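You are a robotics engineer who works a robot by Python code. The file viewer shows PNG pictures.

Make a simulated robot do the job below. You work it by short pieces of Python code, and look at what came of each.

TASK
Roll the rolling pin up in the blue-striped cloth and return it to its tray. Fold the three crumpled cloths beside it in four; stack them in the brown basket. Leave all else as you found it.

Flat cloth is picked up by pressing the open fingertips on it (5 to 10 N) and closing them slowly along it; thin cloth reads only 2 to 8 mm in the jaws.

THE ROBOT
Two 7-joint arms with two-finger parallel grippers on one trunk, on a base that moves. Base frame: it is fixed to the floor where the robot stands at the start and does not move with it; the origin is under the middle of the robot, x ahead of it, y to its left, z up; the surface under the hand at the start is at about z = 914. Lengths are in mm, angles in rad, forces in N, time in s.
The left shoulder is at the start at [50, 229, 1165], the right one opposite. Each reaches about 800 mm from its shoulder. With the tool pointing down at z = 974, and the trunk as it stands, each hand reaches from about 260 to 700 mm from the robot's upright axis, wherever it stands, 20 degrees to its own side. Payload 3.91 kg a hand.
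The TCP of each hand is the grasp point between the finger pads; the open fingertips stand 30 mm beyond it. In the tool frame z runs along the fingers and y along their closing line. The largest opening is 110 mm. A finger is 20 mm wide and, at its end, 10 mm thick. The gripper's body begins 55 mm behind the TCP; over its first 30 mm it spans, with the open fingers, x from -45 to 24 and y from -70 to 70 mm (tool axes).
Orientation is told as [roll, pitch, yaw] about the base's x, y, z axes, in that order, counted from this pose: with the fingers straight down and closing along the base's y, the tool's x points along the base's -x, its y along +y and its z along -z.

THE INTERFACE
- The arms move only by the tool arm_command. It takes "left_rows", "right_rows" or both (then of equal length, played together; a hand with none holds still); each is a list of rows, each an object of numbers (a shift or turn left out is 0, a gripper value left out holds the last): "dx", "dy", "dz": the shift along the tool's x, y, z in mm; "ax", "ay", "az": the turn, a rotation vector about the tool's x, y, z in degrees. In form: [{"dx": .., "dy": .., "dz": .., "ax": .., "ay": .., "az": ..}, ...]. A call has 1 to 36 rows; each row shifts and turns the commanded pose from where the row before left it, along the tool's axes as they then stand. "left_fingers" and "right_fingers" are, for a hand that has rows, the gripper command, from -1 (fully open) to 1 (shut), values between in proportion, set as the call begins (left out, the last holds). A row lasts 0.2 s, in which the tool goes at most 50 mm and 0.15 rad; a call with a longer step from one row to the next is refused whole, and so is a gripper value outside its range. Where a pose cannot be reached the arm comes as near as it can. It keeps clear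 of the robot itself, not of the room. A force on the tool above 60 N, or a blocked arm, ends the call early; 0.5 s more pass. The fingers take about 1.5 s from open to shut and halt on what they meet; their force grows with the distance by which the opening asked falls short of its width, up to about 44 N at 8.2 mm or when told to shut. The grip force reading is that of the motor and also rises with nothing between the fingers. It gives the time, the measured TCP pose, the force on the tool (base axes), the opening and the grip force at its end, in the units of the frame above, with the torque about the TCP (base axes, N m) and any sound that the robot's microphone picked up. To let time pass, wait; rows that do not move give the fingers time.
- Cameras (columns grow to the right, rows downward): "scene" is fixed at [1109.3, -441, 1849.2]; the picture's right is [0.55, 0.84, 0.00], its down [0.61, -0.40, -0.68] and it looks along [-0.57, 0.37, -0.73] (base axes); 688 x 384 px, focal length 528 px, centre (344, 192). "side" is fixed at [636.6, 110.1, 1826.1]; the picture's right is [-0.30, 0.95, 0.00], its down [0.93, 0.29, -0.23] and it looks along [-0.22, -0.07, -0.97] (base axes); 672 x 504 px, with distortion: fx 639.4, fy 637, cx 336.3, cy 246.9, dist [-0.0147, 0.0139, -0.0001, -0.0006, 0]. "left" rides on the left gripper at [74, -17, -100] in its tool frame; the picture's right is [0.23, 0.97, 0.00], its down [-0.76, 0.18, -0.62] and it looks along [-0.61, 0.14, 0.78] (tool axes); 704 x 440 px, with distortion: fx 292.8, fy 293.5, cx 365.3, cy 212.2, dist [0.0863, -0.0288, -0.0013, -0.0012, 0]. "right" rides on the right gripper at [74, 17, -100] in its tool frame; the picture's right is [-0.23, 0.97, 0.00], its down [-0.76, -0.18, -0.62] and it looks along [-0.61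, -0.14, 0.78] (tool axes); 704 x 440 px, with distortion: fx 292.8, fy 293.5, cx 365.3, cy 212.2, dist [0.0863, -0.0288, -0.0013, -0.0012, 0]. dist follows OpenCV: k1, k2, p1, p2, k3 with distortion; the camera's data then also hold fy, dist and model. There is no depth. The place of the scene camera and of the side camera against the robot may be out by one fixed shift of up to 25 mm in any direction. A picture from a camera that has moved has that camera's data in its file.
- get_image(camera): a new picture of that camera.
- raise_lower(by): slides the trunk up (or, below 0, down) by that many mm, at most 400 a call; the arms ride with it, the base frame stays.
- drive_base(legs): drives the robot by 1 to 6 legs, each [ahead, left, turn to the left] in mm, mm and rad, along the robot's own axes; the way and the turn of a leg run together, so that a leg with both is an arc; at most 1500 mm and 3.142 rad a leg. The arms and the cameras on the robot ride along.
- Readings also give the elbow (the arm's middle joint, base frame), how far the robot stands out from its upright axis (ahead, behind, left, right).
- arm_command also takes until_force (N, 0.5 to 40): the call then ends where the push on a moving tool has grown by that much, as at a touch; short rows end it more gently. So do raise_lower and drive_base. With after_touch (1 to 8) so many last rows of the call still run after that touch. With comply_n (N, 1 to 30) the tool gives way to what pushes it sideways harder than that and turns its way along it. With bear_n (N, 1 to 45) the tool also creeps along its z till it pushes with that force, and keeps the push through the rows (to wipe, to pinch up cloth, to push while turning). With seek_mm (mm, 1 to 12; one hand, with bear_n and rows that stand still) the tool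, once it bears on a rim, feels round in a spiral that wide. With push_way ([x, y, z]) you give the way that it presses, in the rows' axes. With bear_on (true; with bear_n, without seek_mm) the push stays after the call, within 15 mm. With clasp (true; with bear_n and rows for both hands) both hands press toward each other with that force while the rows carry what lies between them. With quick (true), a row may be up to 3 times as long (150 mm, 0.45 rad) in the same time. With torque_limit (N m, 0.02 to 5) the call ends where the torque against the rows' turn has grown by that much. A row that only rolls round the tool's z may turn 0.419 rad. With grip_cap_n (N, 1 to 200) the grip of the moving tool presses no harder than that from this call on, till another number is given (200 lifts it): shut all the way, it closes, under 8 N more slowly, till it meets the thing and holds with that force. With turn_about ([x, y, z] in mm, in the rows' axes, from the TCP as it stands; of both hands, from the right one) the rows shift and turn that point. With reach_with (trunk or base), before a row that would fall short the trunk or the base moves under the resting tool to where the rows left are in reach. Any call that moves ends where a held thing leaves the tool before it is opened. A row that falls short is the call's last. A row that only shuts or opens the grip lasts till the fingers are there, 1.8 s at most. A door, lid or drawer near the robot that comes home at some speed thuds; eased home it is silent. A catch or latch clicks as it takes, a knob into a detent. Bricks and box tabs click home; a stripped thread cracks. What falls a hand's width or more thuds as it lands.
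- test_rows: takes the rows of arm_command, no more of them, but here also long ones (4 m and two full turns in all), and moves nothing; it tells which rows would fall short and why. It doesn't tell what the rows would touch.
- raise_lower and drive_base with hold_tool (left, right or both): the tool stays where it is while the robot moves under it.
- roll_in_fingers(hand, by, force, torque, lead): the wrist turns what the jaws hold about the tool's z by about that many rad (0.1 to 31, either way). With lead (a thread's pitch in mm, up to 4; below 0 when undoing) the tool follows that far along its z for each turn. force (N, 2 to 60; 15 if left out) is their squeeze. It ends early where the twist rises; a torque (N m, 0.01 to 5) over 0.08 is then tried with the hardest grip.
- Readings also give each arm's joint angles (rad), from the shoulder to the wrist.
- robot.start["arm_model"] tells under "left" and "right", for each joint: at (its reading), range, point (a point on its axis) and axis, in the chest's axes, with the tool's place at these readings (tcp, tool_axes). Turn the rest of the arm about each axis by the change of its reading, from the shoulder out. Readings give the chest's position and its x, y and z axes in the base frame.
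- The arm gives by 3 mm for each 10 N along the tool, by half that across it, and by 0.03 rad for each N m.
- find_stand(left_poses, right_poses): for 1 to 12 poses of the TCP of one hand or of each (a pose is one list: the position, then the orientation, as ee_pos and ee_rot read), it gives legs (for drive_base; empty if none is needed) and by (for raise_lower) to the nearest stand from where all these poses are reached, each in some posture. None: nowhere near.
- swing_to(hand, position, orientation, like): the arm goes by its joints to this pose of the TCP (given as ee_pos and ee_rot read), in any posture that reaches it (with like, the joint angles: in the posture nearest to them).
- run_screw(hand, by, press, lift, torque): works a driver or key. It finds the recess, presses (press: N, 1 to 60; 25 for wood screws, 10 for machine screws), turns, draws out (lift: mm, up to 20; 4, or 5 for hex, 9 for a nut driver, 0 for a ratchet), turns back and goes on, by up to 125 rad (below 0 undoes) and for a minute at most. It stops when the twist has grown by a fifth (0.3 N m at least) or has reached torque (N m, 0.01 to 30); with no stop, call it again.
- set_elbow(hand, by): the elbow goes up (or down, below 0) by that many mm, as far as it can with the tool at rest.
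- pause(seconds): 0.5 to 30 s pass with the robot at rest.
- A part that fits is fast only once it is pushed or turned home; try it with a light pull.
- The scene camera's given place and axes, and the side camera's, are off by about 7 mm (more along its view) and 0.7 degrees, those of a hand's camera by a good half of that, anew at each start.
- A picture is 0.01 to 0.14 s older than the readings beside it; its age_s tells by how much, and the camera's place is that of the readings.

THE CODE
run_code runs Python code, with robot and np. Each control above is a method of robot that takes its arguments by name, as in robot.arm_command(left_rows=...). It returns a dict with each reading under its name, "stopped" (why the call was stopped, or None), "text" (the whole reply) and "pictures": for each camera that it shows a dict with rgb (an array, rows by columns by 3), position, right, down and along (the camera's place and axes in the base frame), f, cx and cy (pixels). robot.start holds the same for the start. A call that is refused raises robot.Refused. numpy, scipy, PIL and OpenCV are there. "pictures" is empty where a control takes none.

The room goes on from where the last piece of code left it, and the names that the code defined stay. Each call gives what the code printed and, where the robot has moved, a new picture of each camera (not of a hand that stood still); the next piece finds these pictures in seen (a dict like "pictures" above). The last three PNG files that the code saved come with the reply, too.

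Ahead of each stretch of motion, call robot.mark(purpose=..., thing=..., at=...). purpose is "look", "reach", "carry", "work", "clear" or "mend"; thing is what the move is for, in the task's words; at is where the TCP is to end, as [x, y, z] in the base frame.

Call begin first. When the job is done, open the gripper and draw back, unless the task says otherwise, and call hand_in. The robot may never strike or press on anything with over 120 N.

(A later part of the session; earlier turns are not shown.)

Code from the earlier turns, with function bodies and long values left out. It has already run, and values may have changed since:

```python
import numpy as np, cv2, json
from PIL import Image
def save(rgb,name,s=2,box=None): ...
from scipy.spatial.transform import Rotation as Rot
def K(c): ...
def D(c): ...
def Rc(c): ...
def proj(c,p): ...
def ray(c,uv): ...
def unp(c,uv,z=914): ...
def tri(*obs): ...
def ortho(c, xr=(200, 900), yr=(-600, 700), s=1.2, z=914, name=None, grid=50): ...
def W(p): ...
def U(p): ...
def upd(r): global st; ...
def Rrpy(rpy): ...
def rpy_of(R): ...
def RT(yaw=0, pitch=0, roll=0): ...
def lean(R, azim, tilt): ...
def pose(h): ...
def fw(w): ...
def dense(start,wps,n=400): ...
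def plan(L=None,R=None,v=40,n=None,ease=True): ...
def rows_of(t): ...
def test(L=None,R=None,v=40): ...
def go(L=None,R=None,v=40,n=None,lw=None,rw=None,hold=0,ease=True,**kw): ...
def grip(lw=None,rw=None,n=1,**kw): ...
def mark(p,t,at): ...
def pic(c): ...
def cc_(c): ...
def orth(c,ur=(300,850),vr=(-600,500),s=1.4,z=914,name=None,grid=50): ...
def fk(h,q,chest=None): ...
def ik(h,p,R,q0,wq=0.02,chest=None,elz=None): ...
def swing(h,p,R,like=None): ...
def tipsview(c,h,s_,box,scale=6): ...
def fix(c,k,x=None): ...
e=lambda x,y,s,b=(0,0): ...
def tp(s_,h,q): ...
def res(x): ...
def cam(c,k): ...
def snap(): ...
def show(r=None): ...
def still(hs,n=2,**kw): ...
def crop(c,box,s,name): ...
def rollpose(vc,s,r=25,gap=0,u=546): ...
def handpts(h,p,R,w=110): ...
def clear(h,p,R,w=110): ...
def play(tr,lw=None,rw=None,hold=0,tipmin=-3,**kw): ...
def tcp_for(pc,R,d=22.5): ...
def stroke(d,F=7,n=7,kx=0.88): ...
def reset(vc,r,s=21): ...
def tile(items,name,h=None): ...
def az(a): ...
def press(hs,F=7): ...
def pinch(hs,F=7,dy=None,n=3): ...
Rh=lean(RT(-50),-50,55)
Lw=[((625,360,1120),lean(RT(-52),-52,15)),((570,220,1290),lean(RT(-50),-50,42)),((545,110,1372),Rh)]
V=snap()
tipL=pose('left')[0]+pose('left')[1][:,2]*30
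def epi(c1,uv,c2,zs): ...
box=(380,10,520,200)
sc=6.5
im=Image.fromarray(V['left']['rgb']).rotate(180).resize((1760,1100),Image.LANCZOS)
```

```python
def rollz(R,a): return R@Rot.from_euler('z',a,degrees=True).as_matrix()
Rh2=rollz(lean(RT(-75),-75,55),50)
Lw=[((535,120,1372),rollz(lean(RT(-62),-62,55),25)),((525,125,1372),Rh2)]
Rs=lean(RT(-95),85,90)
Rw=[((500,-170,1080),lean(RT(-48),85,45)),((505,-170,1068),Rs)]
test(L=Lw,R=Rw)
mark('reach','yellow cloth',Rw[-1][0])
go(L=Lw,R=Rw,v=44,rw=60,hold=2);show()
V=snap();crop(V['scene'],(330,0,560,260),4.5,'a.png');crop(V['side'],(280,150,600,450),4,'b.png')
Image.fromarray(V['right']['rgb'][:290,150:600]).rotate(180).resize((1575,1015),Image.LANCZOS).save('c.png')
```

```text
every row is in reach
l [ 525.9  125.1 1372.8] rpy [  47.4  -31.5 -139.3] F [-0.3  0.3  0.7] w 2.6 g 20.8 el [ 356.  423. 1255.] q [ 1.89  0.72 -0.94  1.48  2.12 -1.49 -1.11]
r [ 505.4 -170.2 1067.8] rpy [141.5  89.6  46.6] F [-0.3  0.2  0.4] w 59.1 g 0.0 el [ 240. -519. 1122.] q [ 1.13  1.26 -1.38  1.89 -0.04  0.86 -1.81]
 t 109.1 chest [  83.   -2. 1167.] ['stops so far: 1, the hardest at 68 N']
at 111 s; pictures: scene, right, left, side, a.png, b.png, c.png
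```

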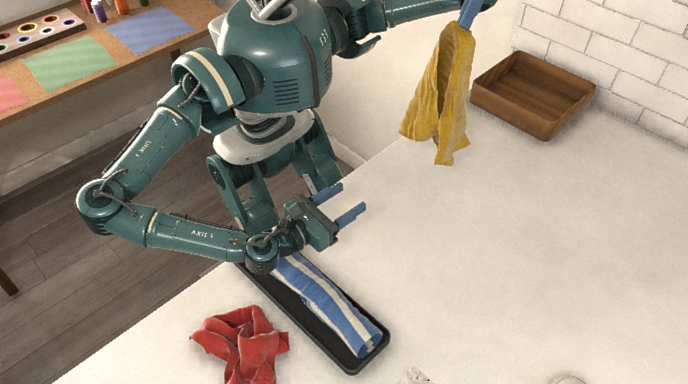

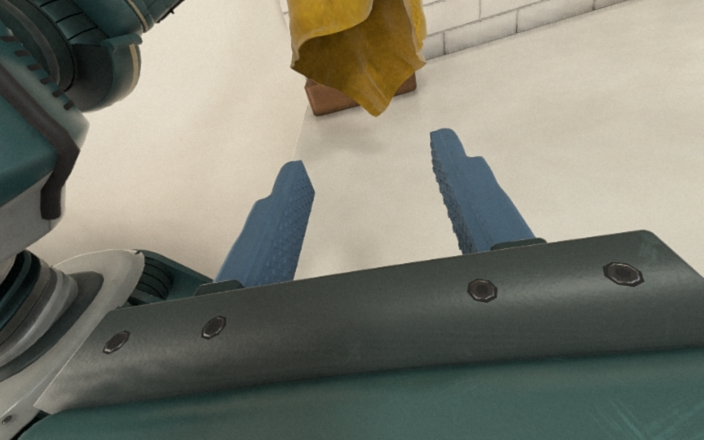

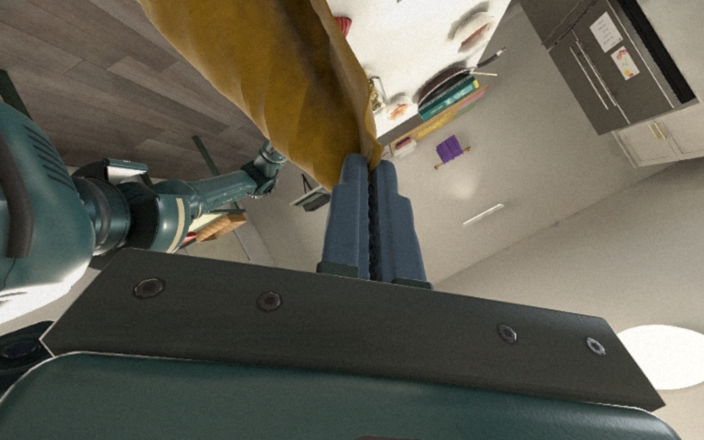

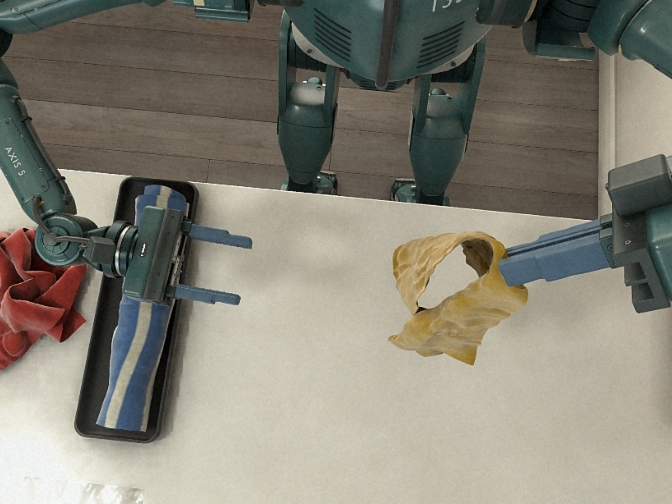

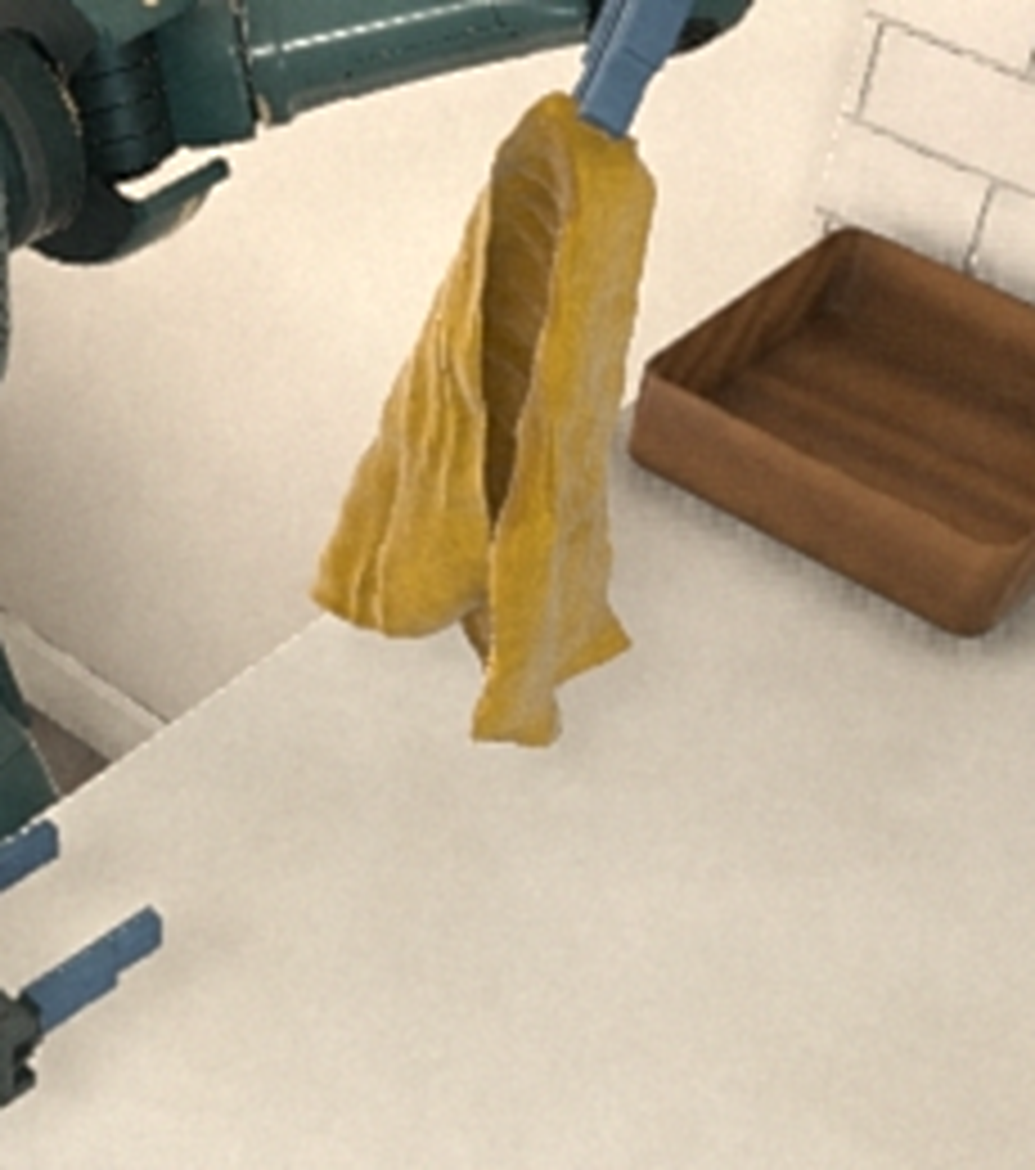

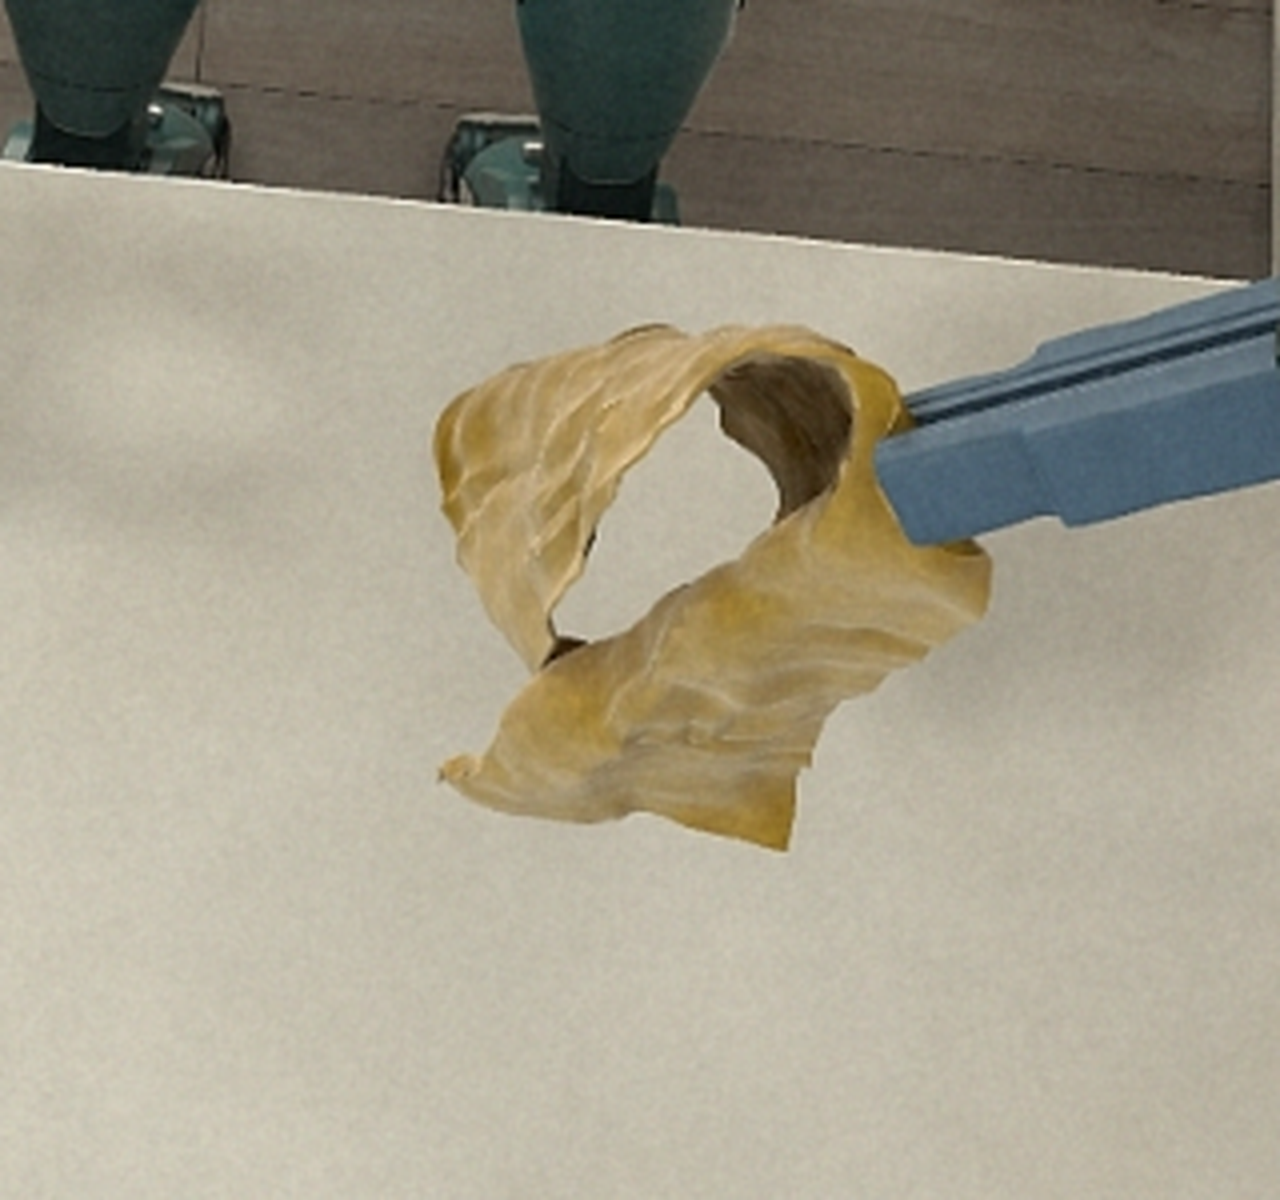

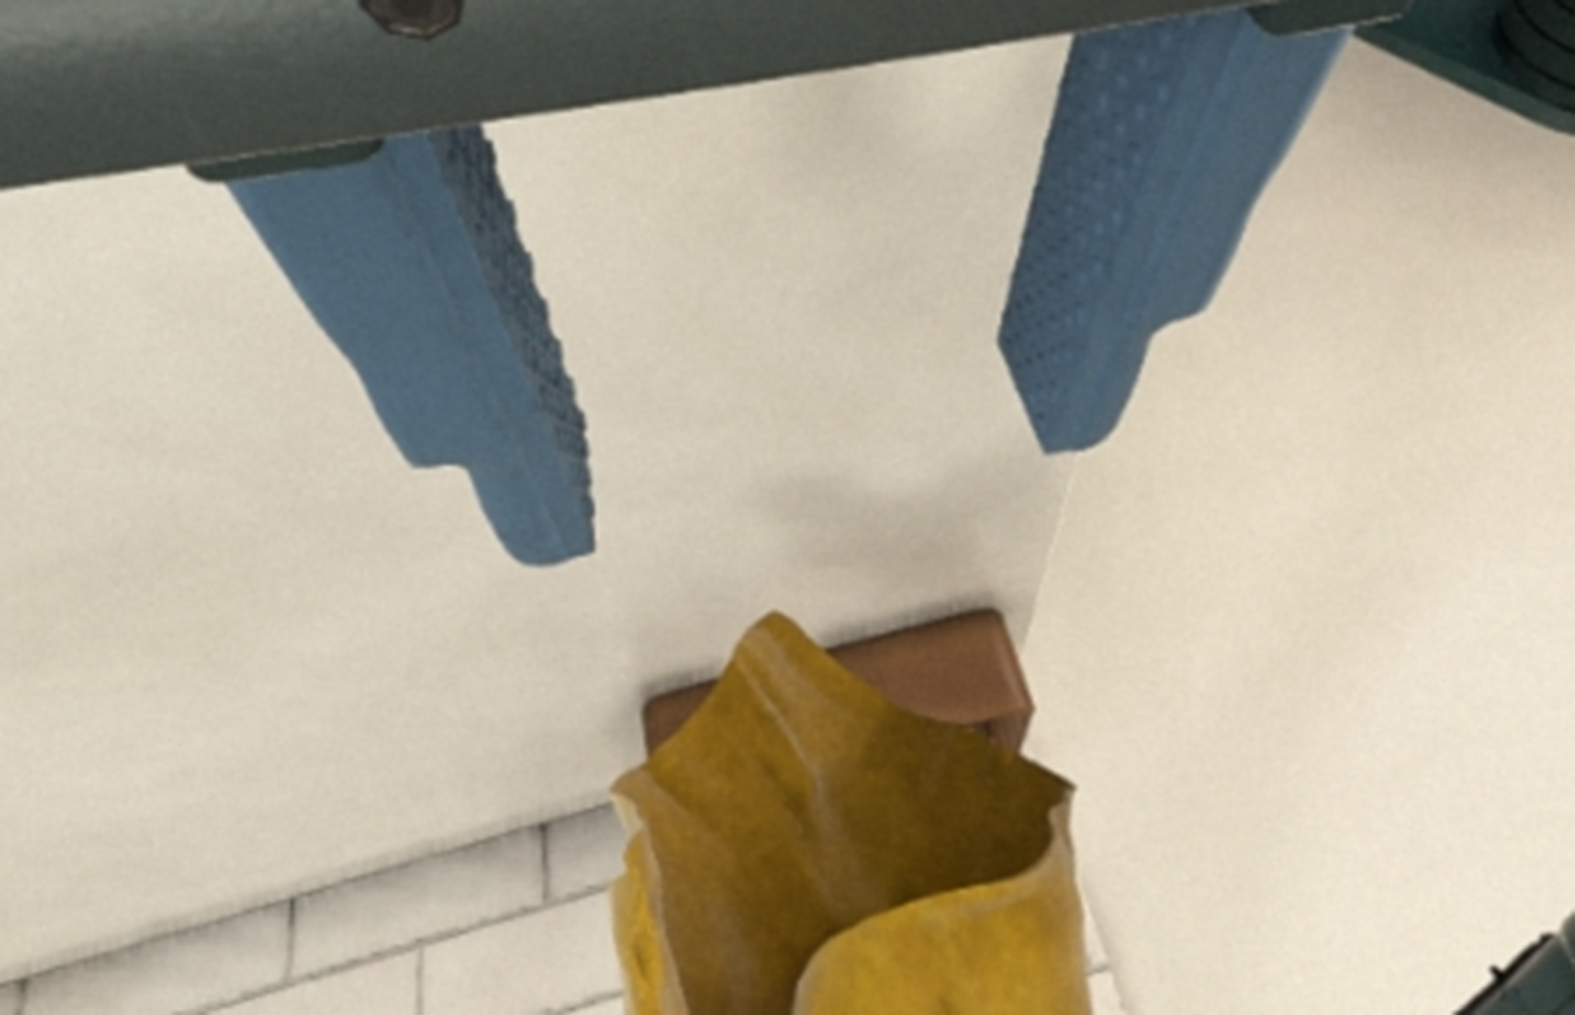

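```python
def epiview(c1,pts,c2,box,sc,zs,name):
    im=np.array(Image.fromarray(c2['rgb']).crop(box).resize((int((box[2]-box[0])*sc),int((box[3]-box[1])*sc)),Image.LANCZOS))
    cols=[(255,0,0),(0,0,255),(0,150,0),(255,0,255),(0,200,200),(0,0,0)]
    for q,col in zip(pts,cols):
        for z,p,uv in epi(c1,q,c2,zs):
            xy=(int((uv[0]+.5-box[0])*sc),int((uv[1]+.5-box[1])*sc));cv2.circle(im,xy,2,col,-1)
            if z%40==0: cv2.putText(im,str(z),(xy[0]+5,xy[1]),0,0.4,col,1)
    Image.fromarray(im).save(name)
pts=[e(*q,4,(280,150)) for q in((440,775),(560,822),(785,850),(545,665))]
epiview(V['side'],pts,V['scene'],(390,70,490,180),9,range(940,1200,10),'a.png')
epiview(V['side'],pts,V['right'],(270,0,460,130),8,range(940,1200,10),'b.png')
```

```text
at 111 s; pictures: a.png, b.png
```

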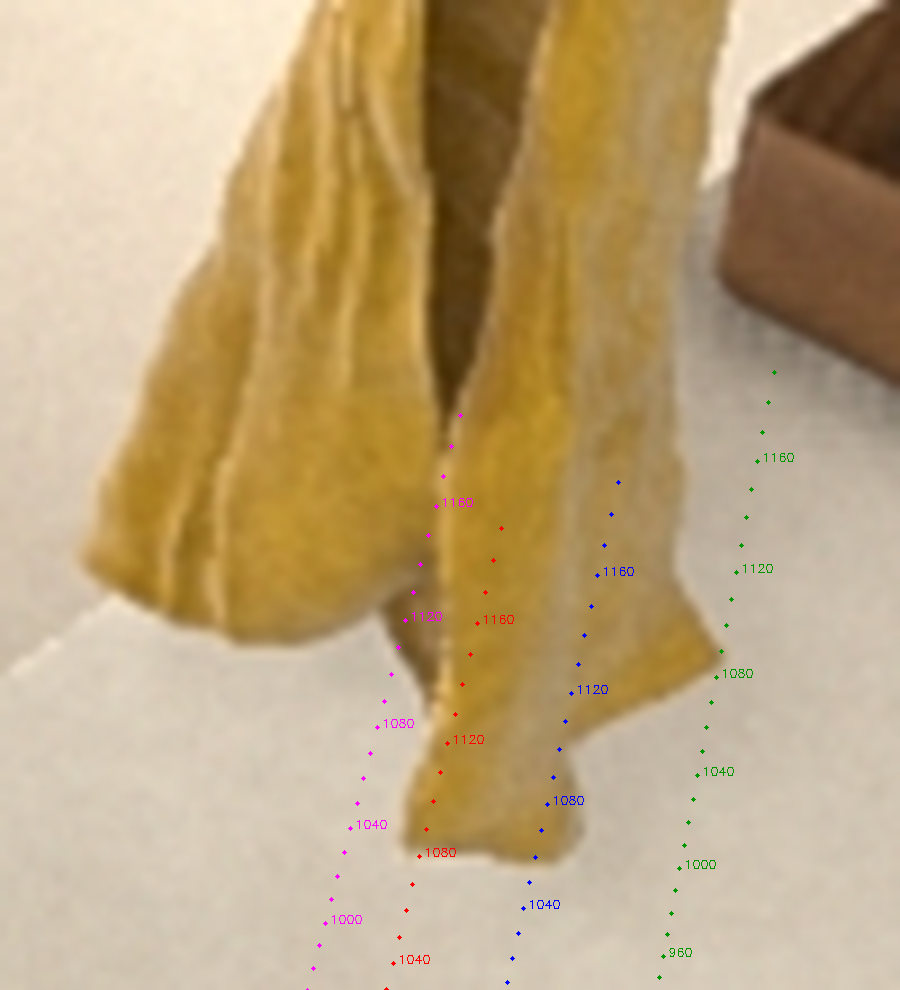

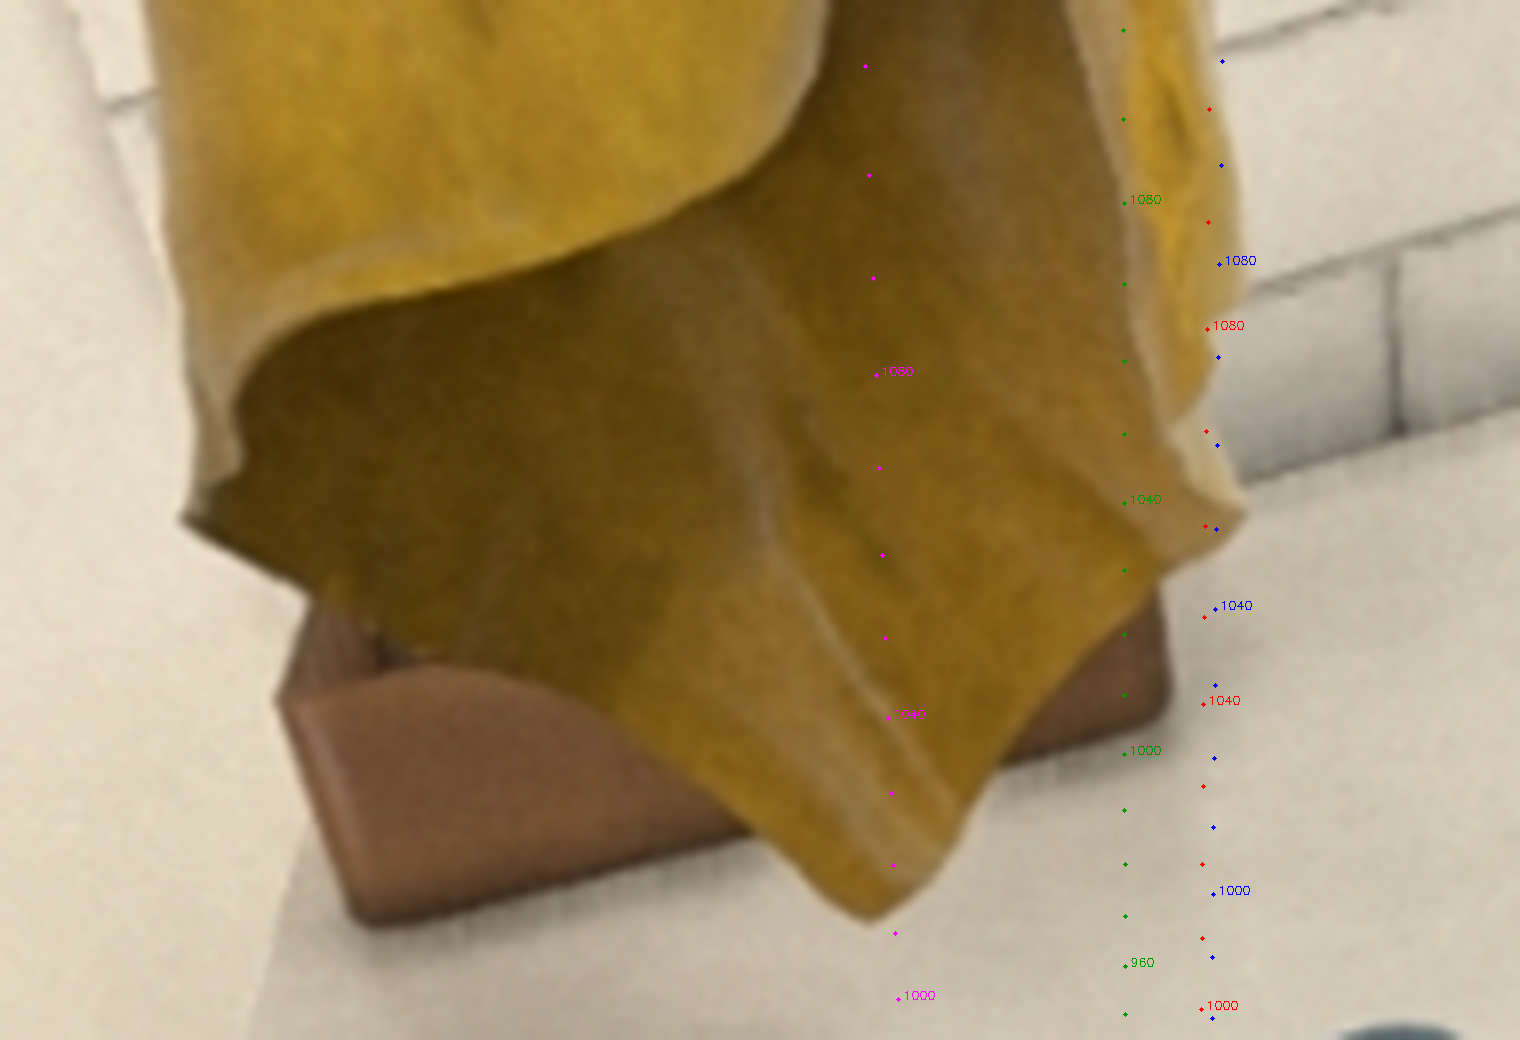

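```python
Dc=unp(V['side'],[pts[0]],1076)[0];print(Dc,unp(V['side'],[pts[1]],1057),unp(V['side'],[pts[3]],1095))
Rs=lean(RT(-100),80,90)
tip=Dc+[3,0,10]+Rs[:,2]*24
pg=tip-Rs[:,2]*30;print(pg)
mark('reach','yellow cloth',pg)
go(R=[(pg-Rs[:,2]*75,Rs),(pg,Rs)],rw=44,v=30);show()
V=snap();crop(V['scene'],(360,60,520,220),6,'a.png');crop(V['side'],(280,200,540,420),4.5,'b.png');crop(V['right'],(200,0,560,280),4,'c.png')
```

```text
[ 573.23183563   41.73567324 1076.        ] [[ 581.17687119   79.60643501 1057.        ]] [[ 540.56336777   67.00910155 1095.        ]]
[ 575.18994656   35.82682672 1086.        ]
l [ 525.8  124.9 1372.8] rpy [  47.4  -31.5 -139.3] F [-0.1  0.6  0.5] w 2.6 g 21.0 el [ 357.  422. 1254.] q [ 1.9   0.72 -0.94  1.48  2.12 -1.5  -1.11]
r [ 575.3   35.8 1085.4] rpy [-133.8   90.   126.3] F [-0.6  0.1  0.1] w 44.2 g 0.0 el [ 383. -406. 1099.] q [ 1.3   0.67 -1.47  1.74 -0.13  0.32 -1.67]
 t 113.8 chest [  83.   -2. 1165.] ['stops so far: 1, the hardest at 68 N']
at 114 s; pictures: scene, right, side, a.png, b.png, c.png
```

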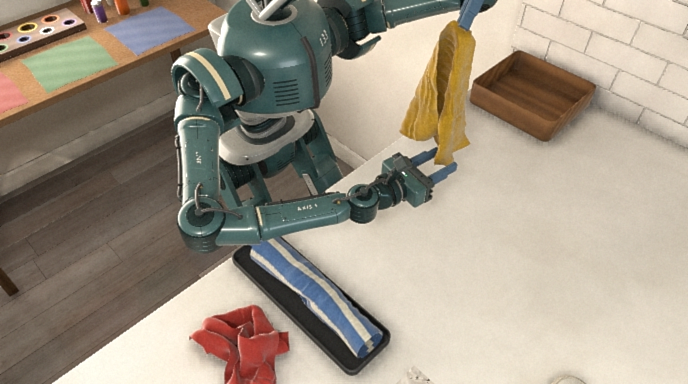

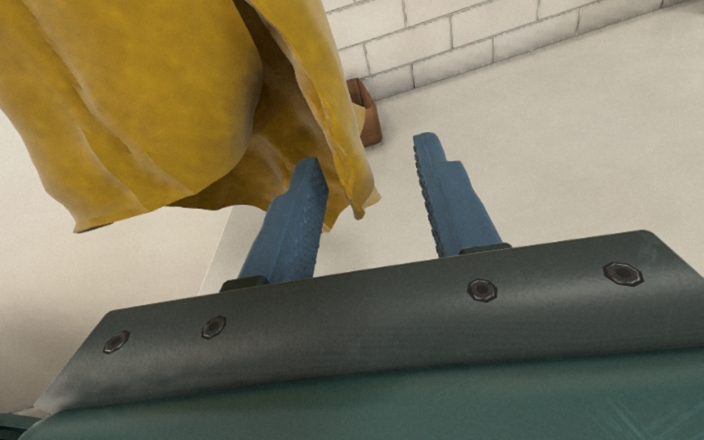

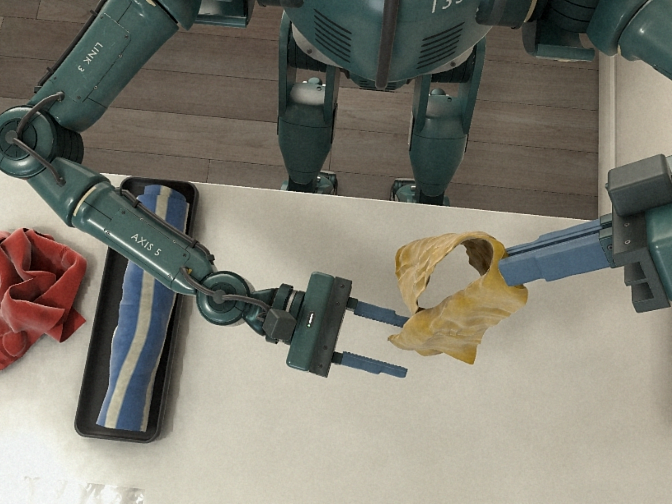

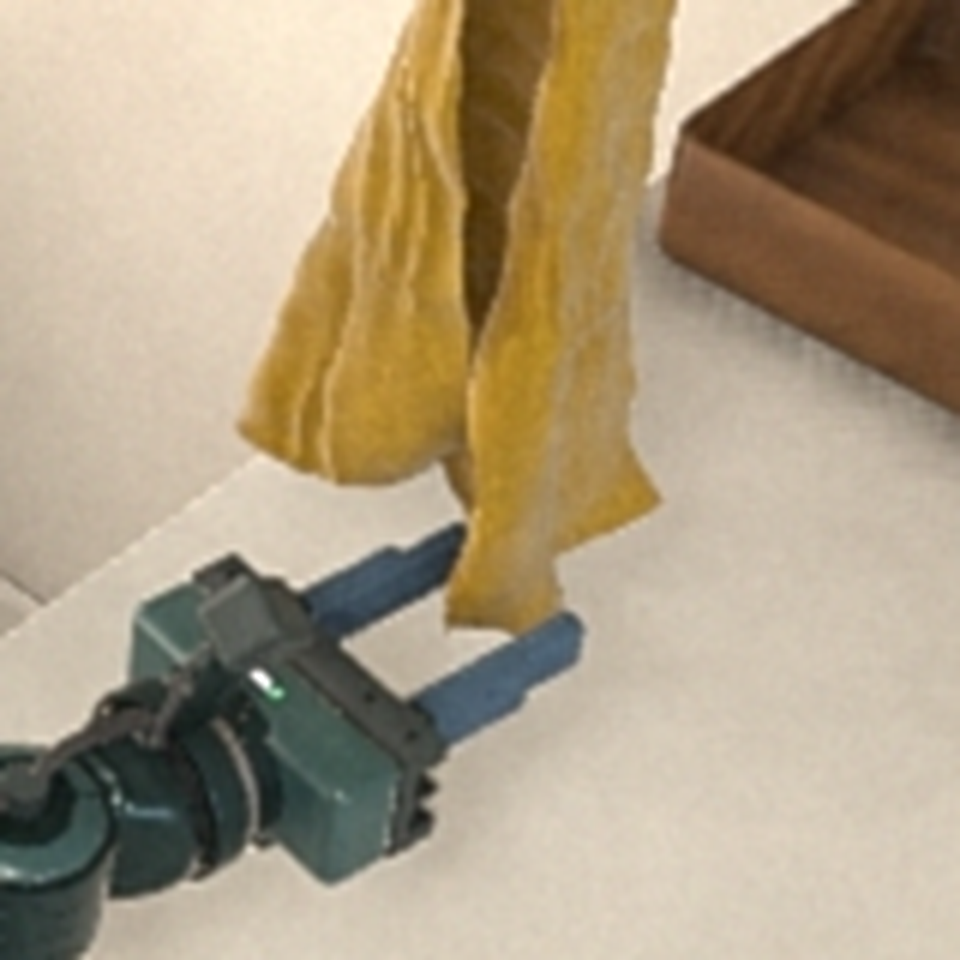

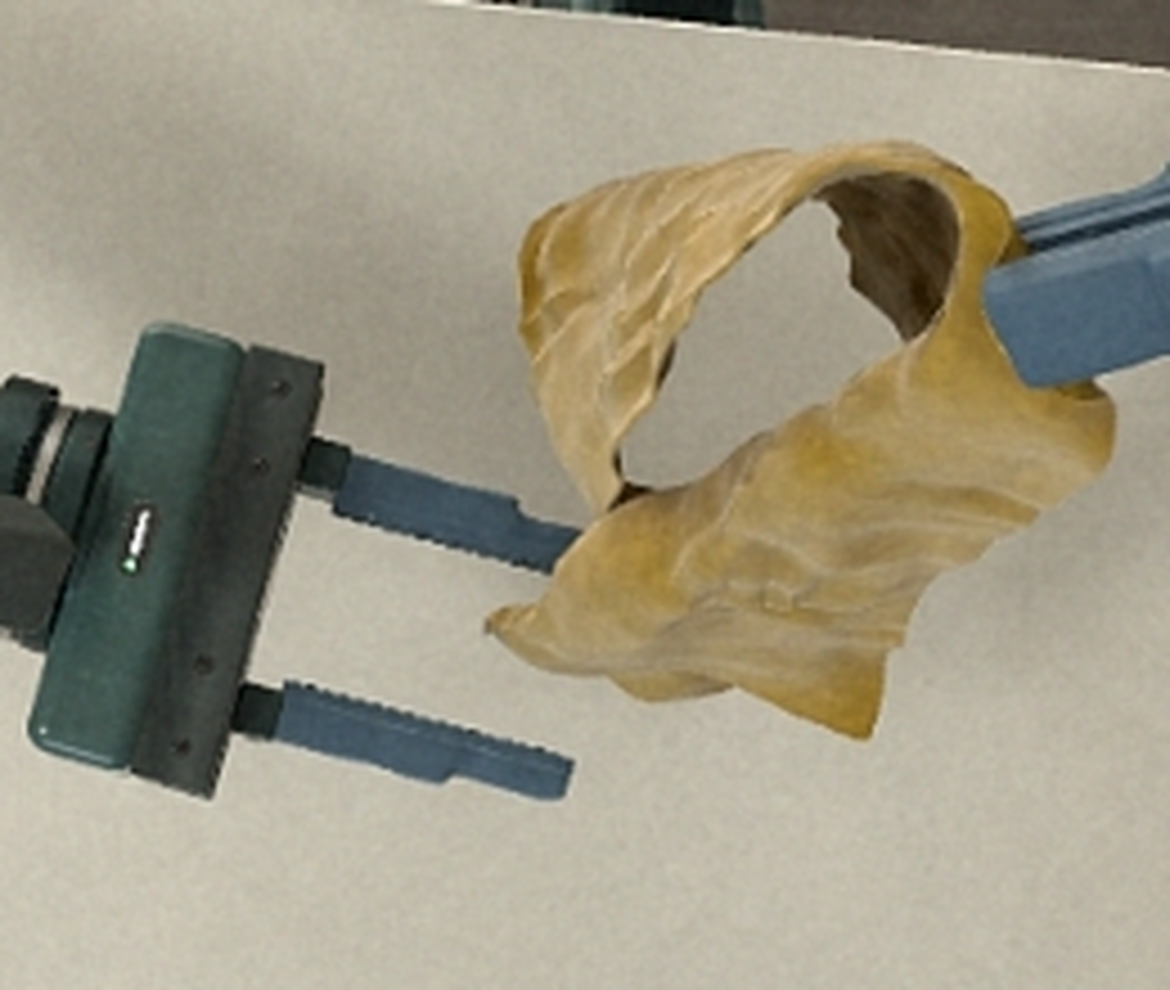

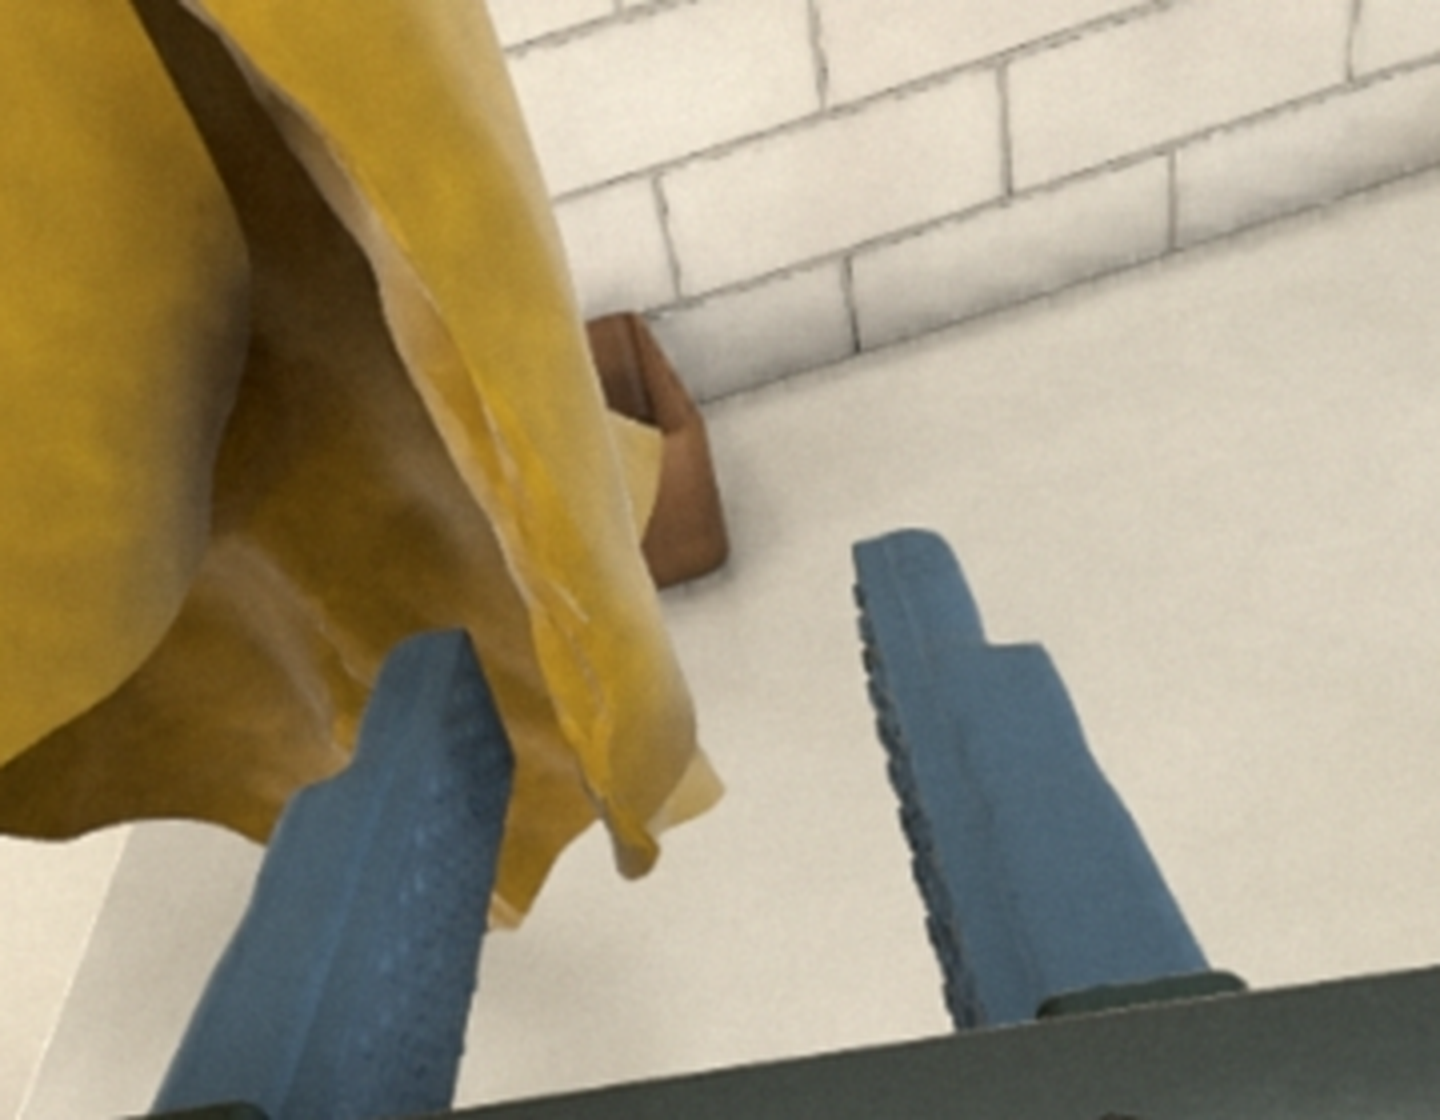

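```python
def T(tip,R): return (np.array(tip,float)-R[:,2]*30,R)
def tipof(h): p,R=pose(h);return p+R[:,2]*30
grip(rw=0,grip_cap_n=20);show();print(tipof('left'),tipof('right'),np.linalg.norm(tipof('left')-tipof('right')))
RL=lean(RT(50),0,28);RRt=lean(RT(-90),0,28)
Lw=[T((505,125,1345),lean(RT(-75),-60,42)),T((470,160,1300),lean(RT(-10),-20,30)),T((425,184,1245),RL)]
Rw=[T((560,0,1160),lean(RT(-97),70,62)),T((500,-60,1225),lean(RT(-92),40,38)),T((425,-84,1245),RRt)]
tr=plan(Lw,Rw,44)
print([round(float(np.linalg.norm((a[0]+a[1][:,2]*30)-(b[0]+b[1][:,2]*30)))) for a,b in zip(tr['left'],tr['right'])])
test(Lw,Rw,44)
```

```text
l [ 525.8  125.  1372.7] rpy [  47.4  -31.5 -139.3] F [-0.1  0.4  0.5] w 2.6 g 21.0 el [ 357.  422. 1254.] q [ 1.9   0.72 -0.94  1.48  2.12 -1.5  -1.11]
r [ 575.5   35.5 1086.1] rpy [160.7  90.   60.8] F [0.1 0.3 0. ] w 2.7 g 22.8 el [ 383. -406. 1100.] q [ 1.3   0.67 -1.47  1.74 -0.13  0.32 -1.66]
 t 116.7 chest [  83.   -2. 1165.] ['stops so far: 1, the hardest at 68 N']
[ 532.18900805  101.33742743 1355.3830143 ] [ 580.63937806   65.00122379 1086.10576852] 276.00361074364815
[276, 272, 264, 255, 247, 240, 235, 231, 229, 226, 224, 223, 223, 224, 227, 230, 234, 237, 241, 245, 249, 254, 258, 263, 266, 268]
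every row is in reach
at 117 s; pictures: scene, right, side
```

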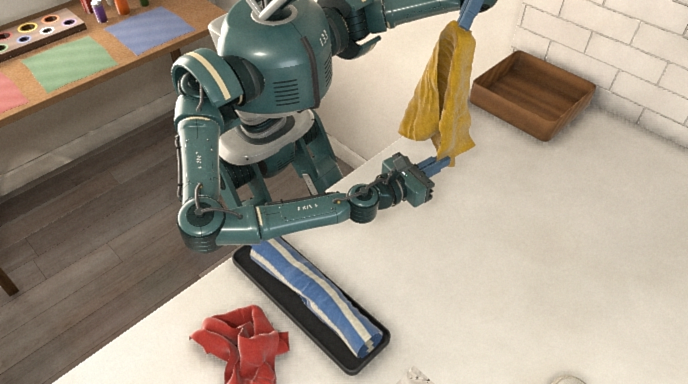

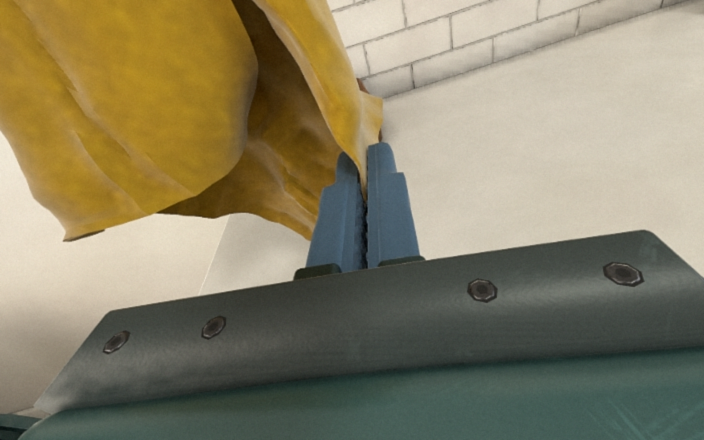

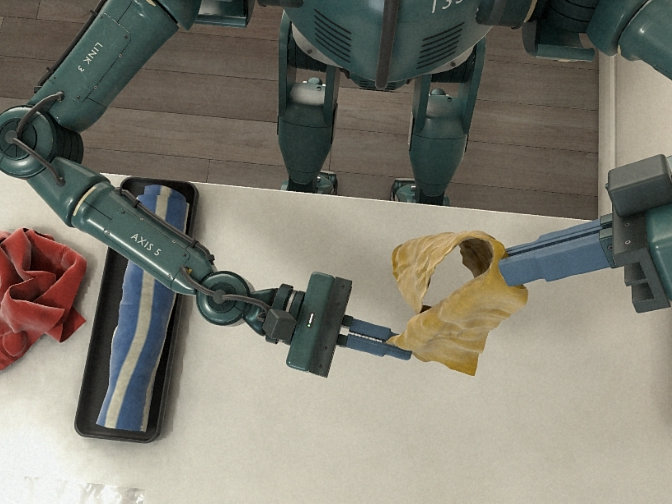

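```python
mark('work','yellow cloth',Lw[-1][0])
play(tr,hold=2);show()
V=snap();crop(V['scene'],(280,0,540,260),4.5,'a.png');crop(V['side'],(150,50,650,400),3,'b.png')
```

```text
l [ 410.4  183.8 1270.6] rpy [-22.4 -17.6  53.5] F [-0.3 -0.5  0.4] w 2.6 g 21.1 el [ 258.  458. 1331.] q [ 2.48  0.9  -1.5   2.12  2.   -1.76  2.14]
r [ 410.4  -83.1 1271.7] rpy [ 27.9  -0.1 -90.4] F [-0.1  0.4 -0.1] w 2.7 g 22.8 el [ 204. -359. 1440.] q [ 2.93  0.49 -2.    2.   -0.86  1.34 -0.3 ]
 t 122.5 chest [  83.   -2. 1166.] ['stops so far: 1, the hardest at 68 N']
at 123 s; pictures: scene, right, left, side, a.png, b.png
```

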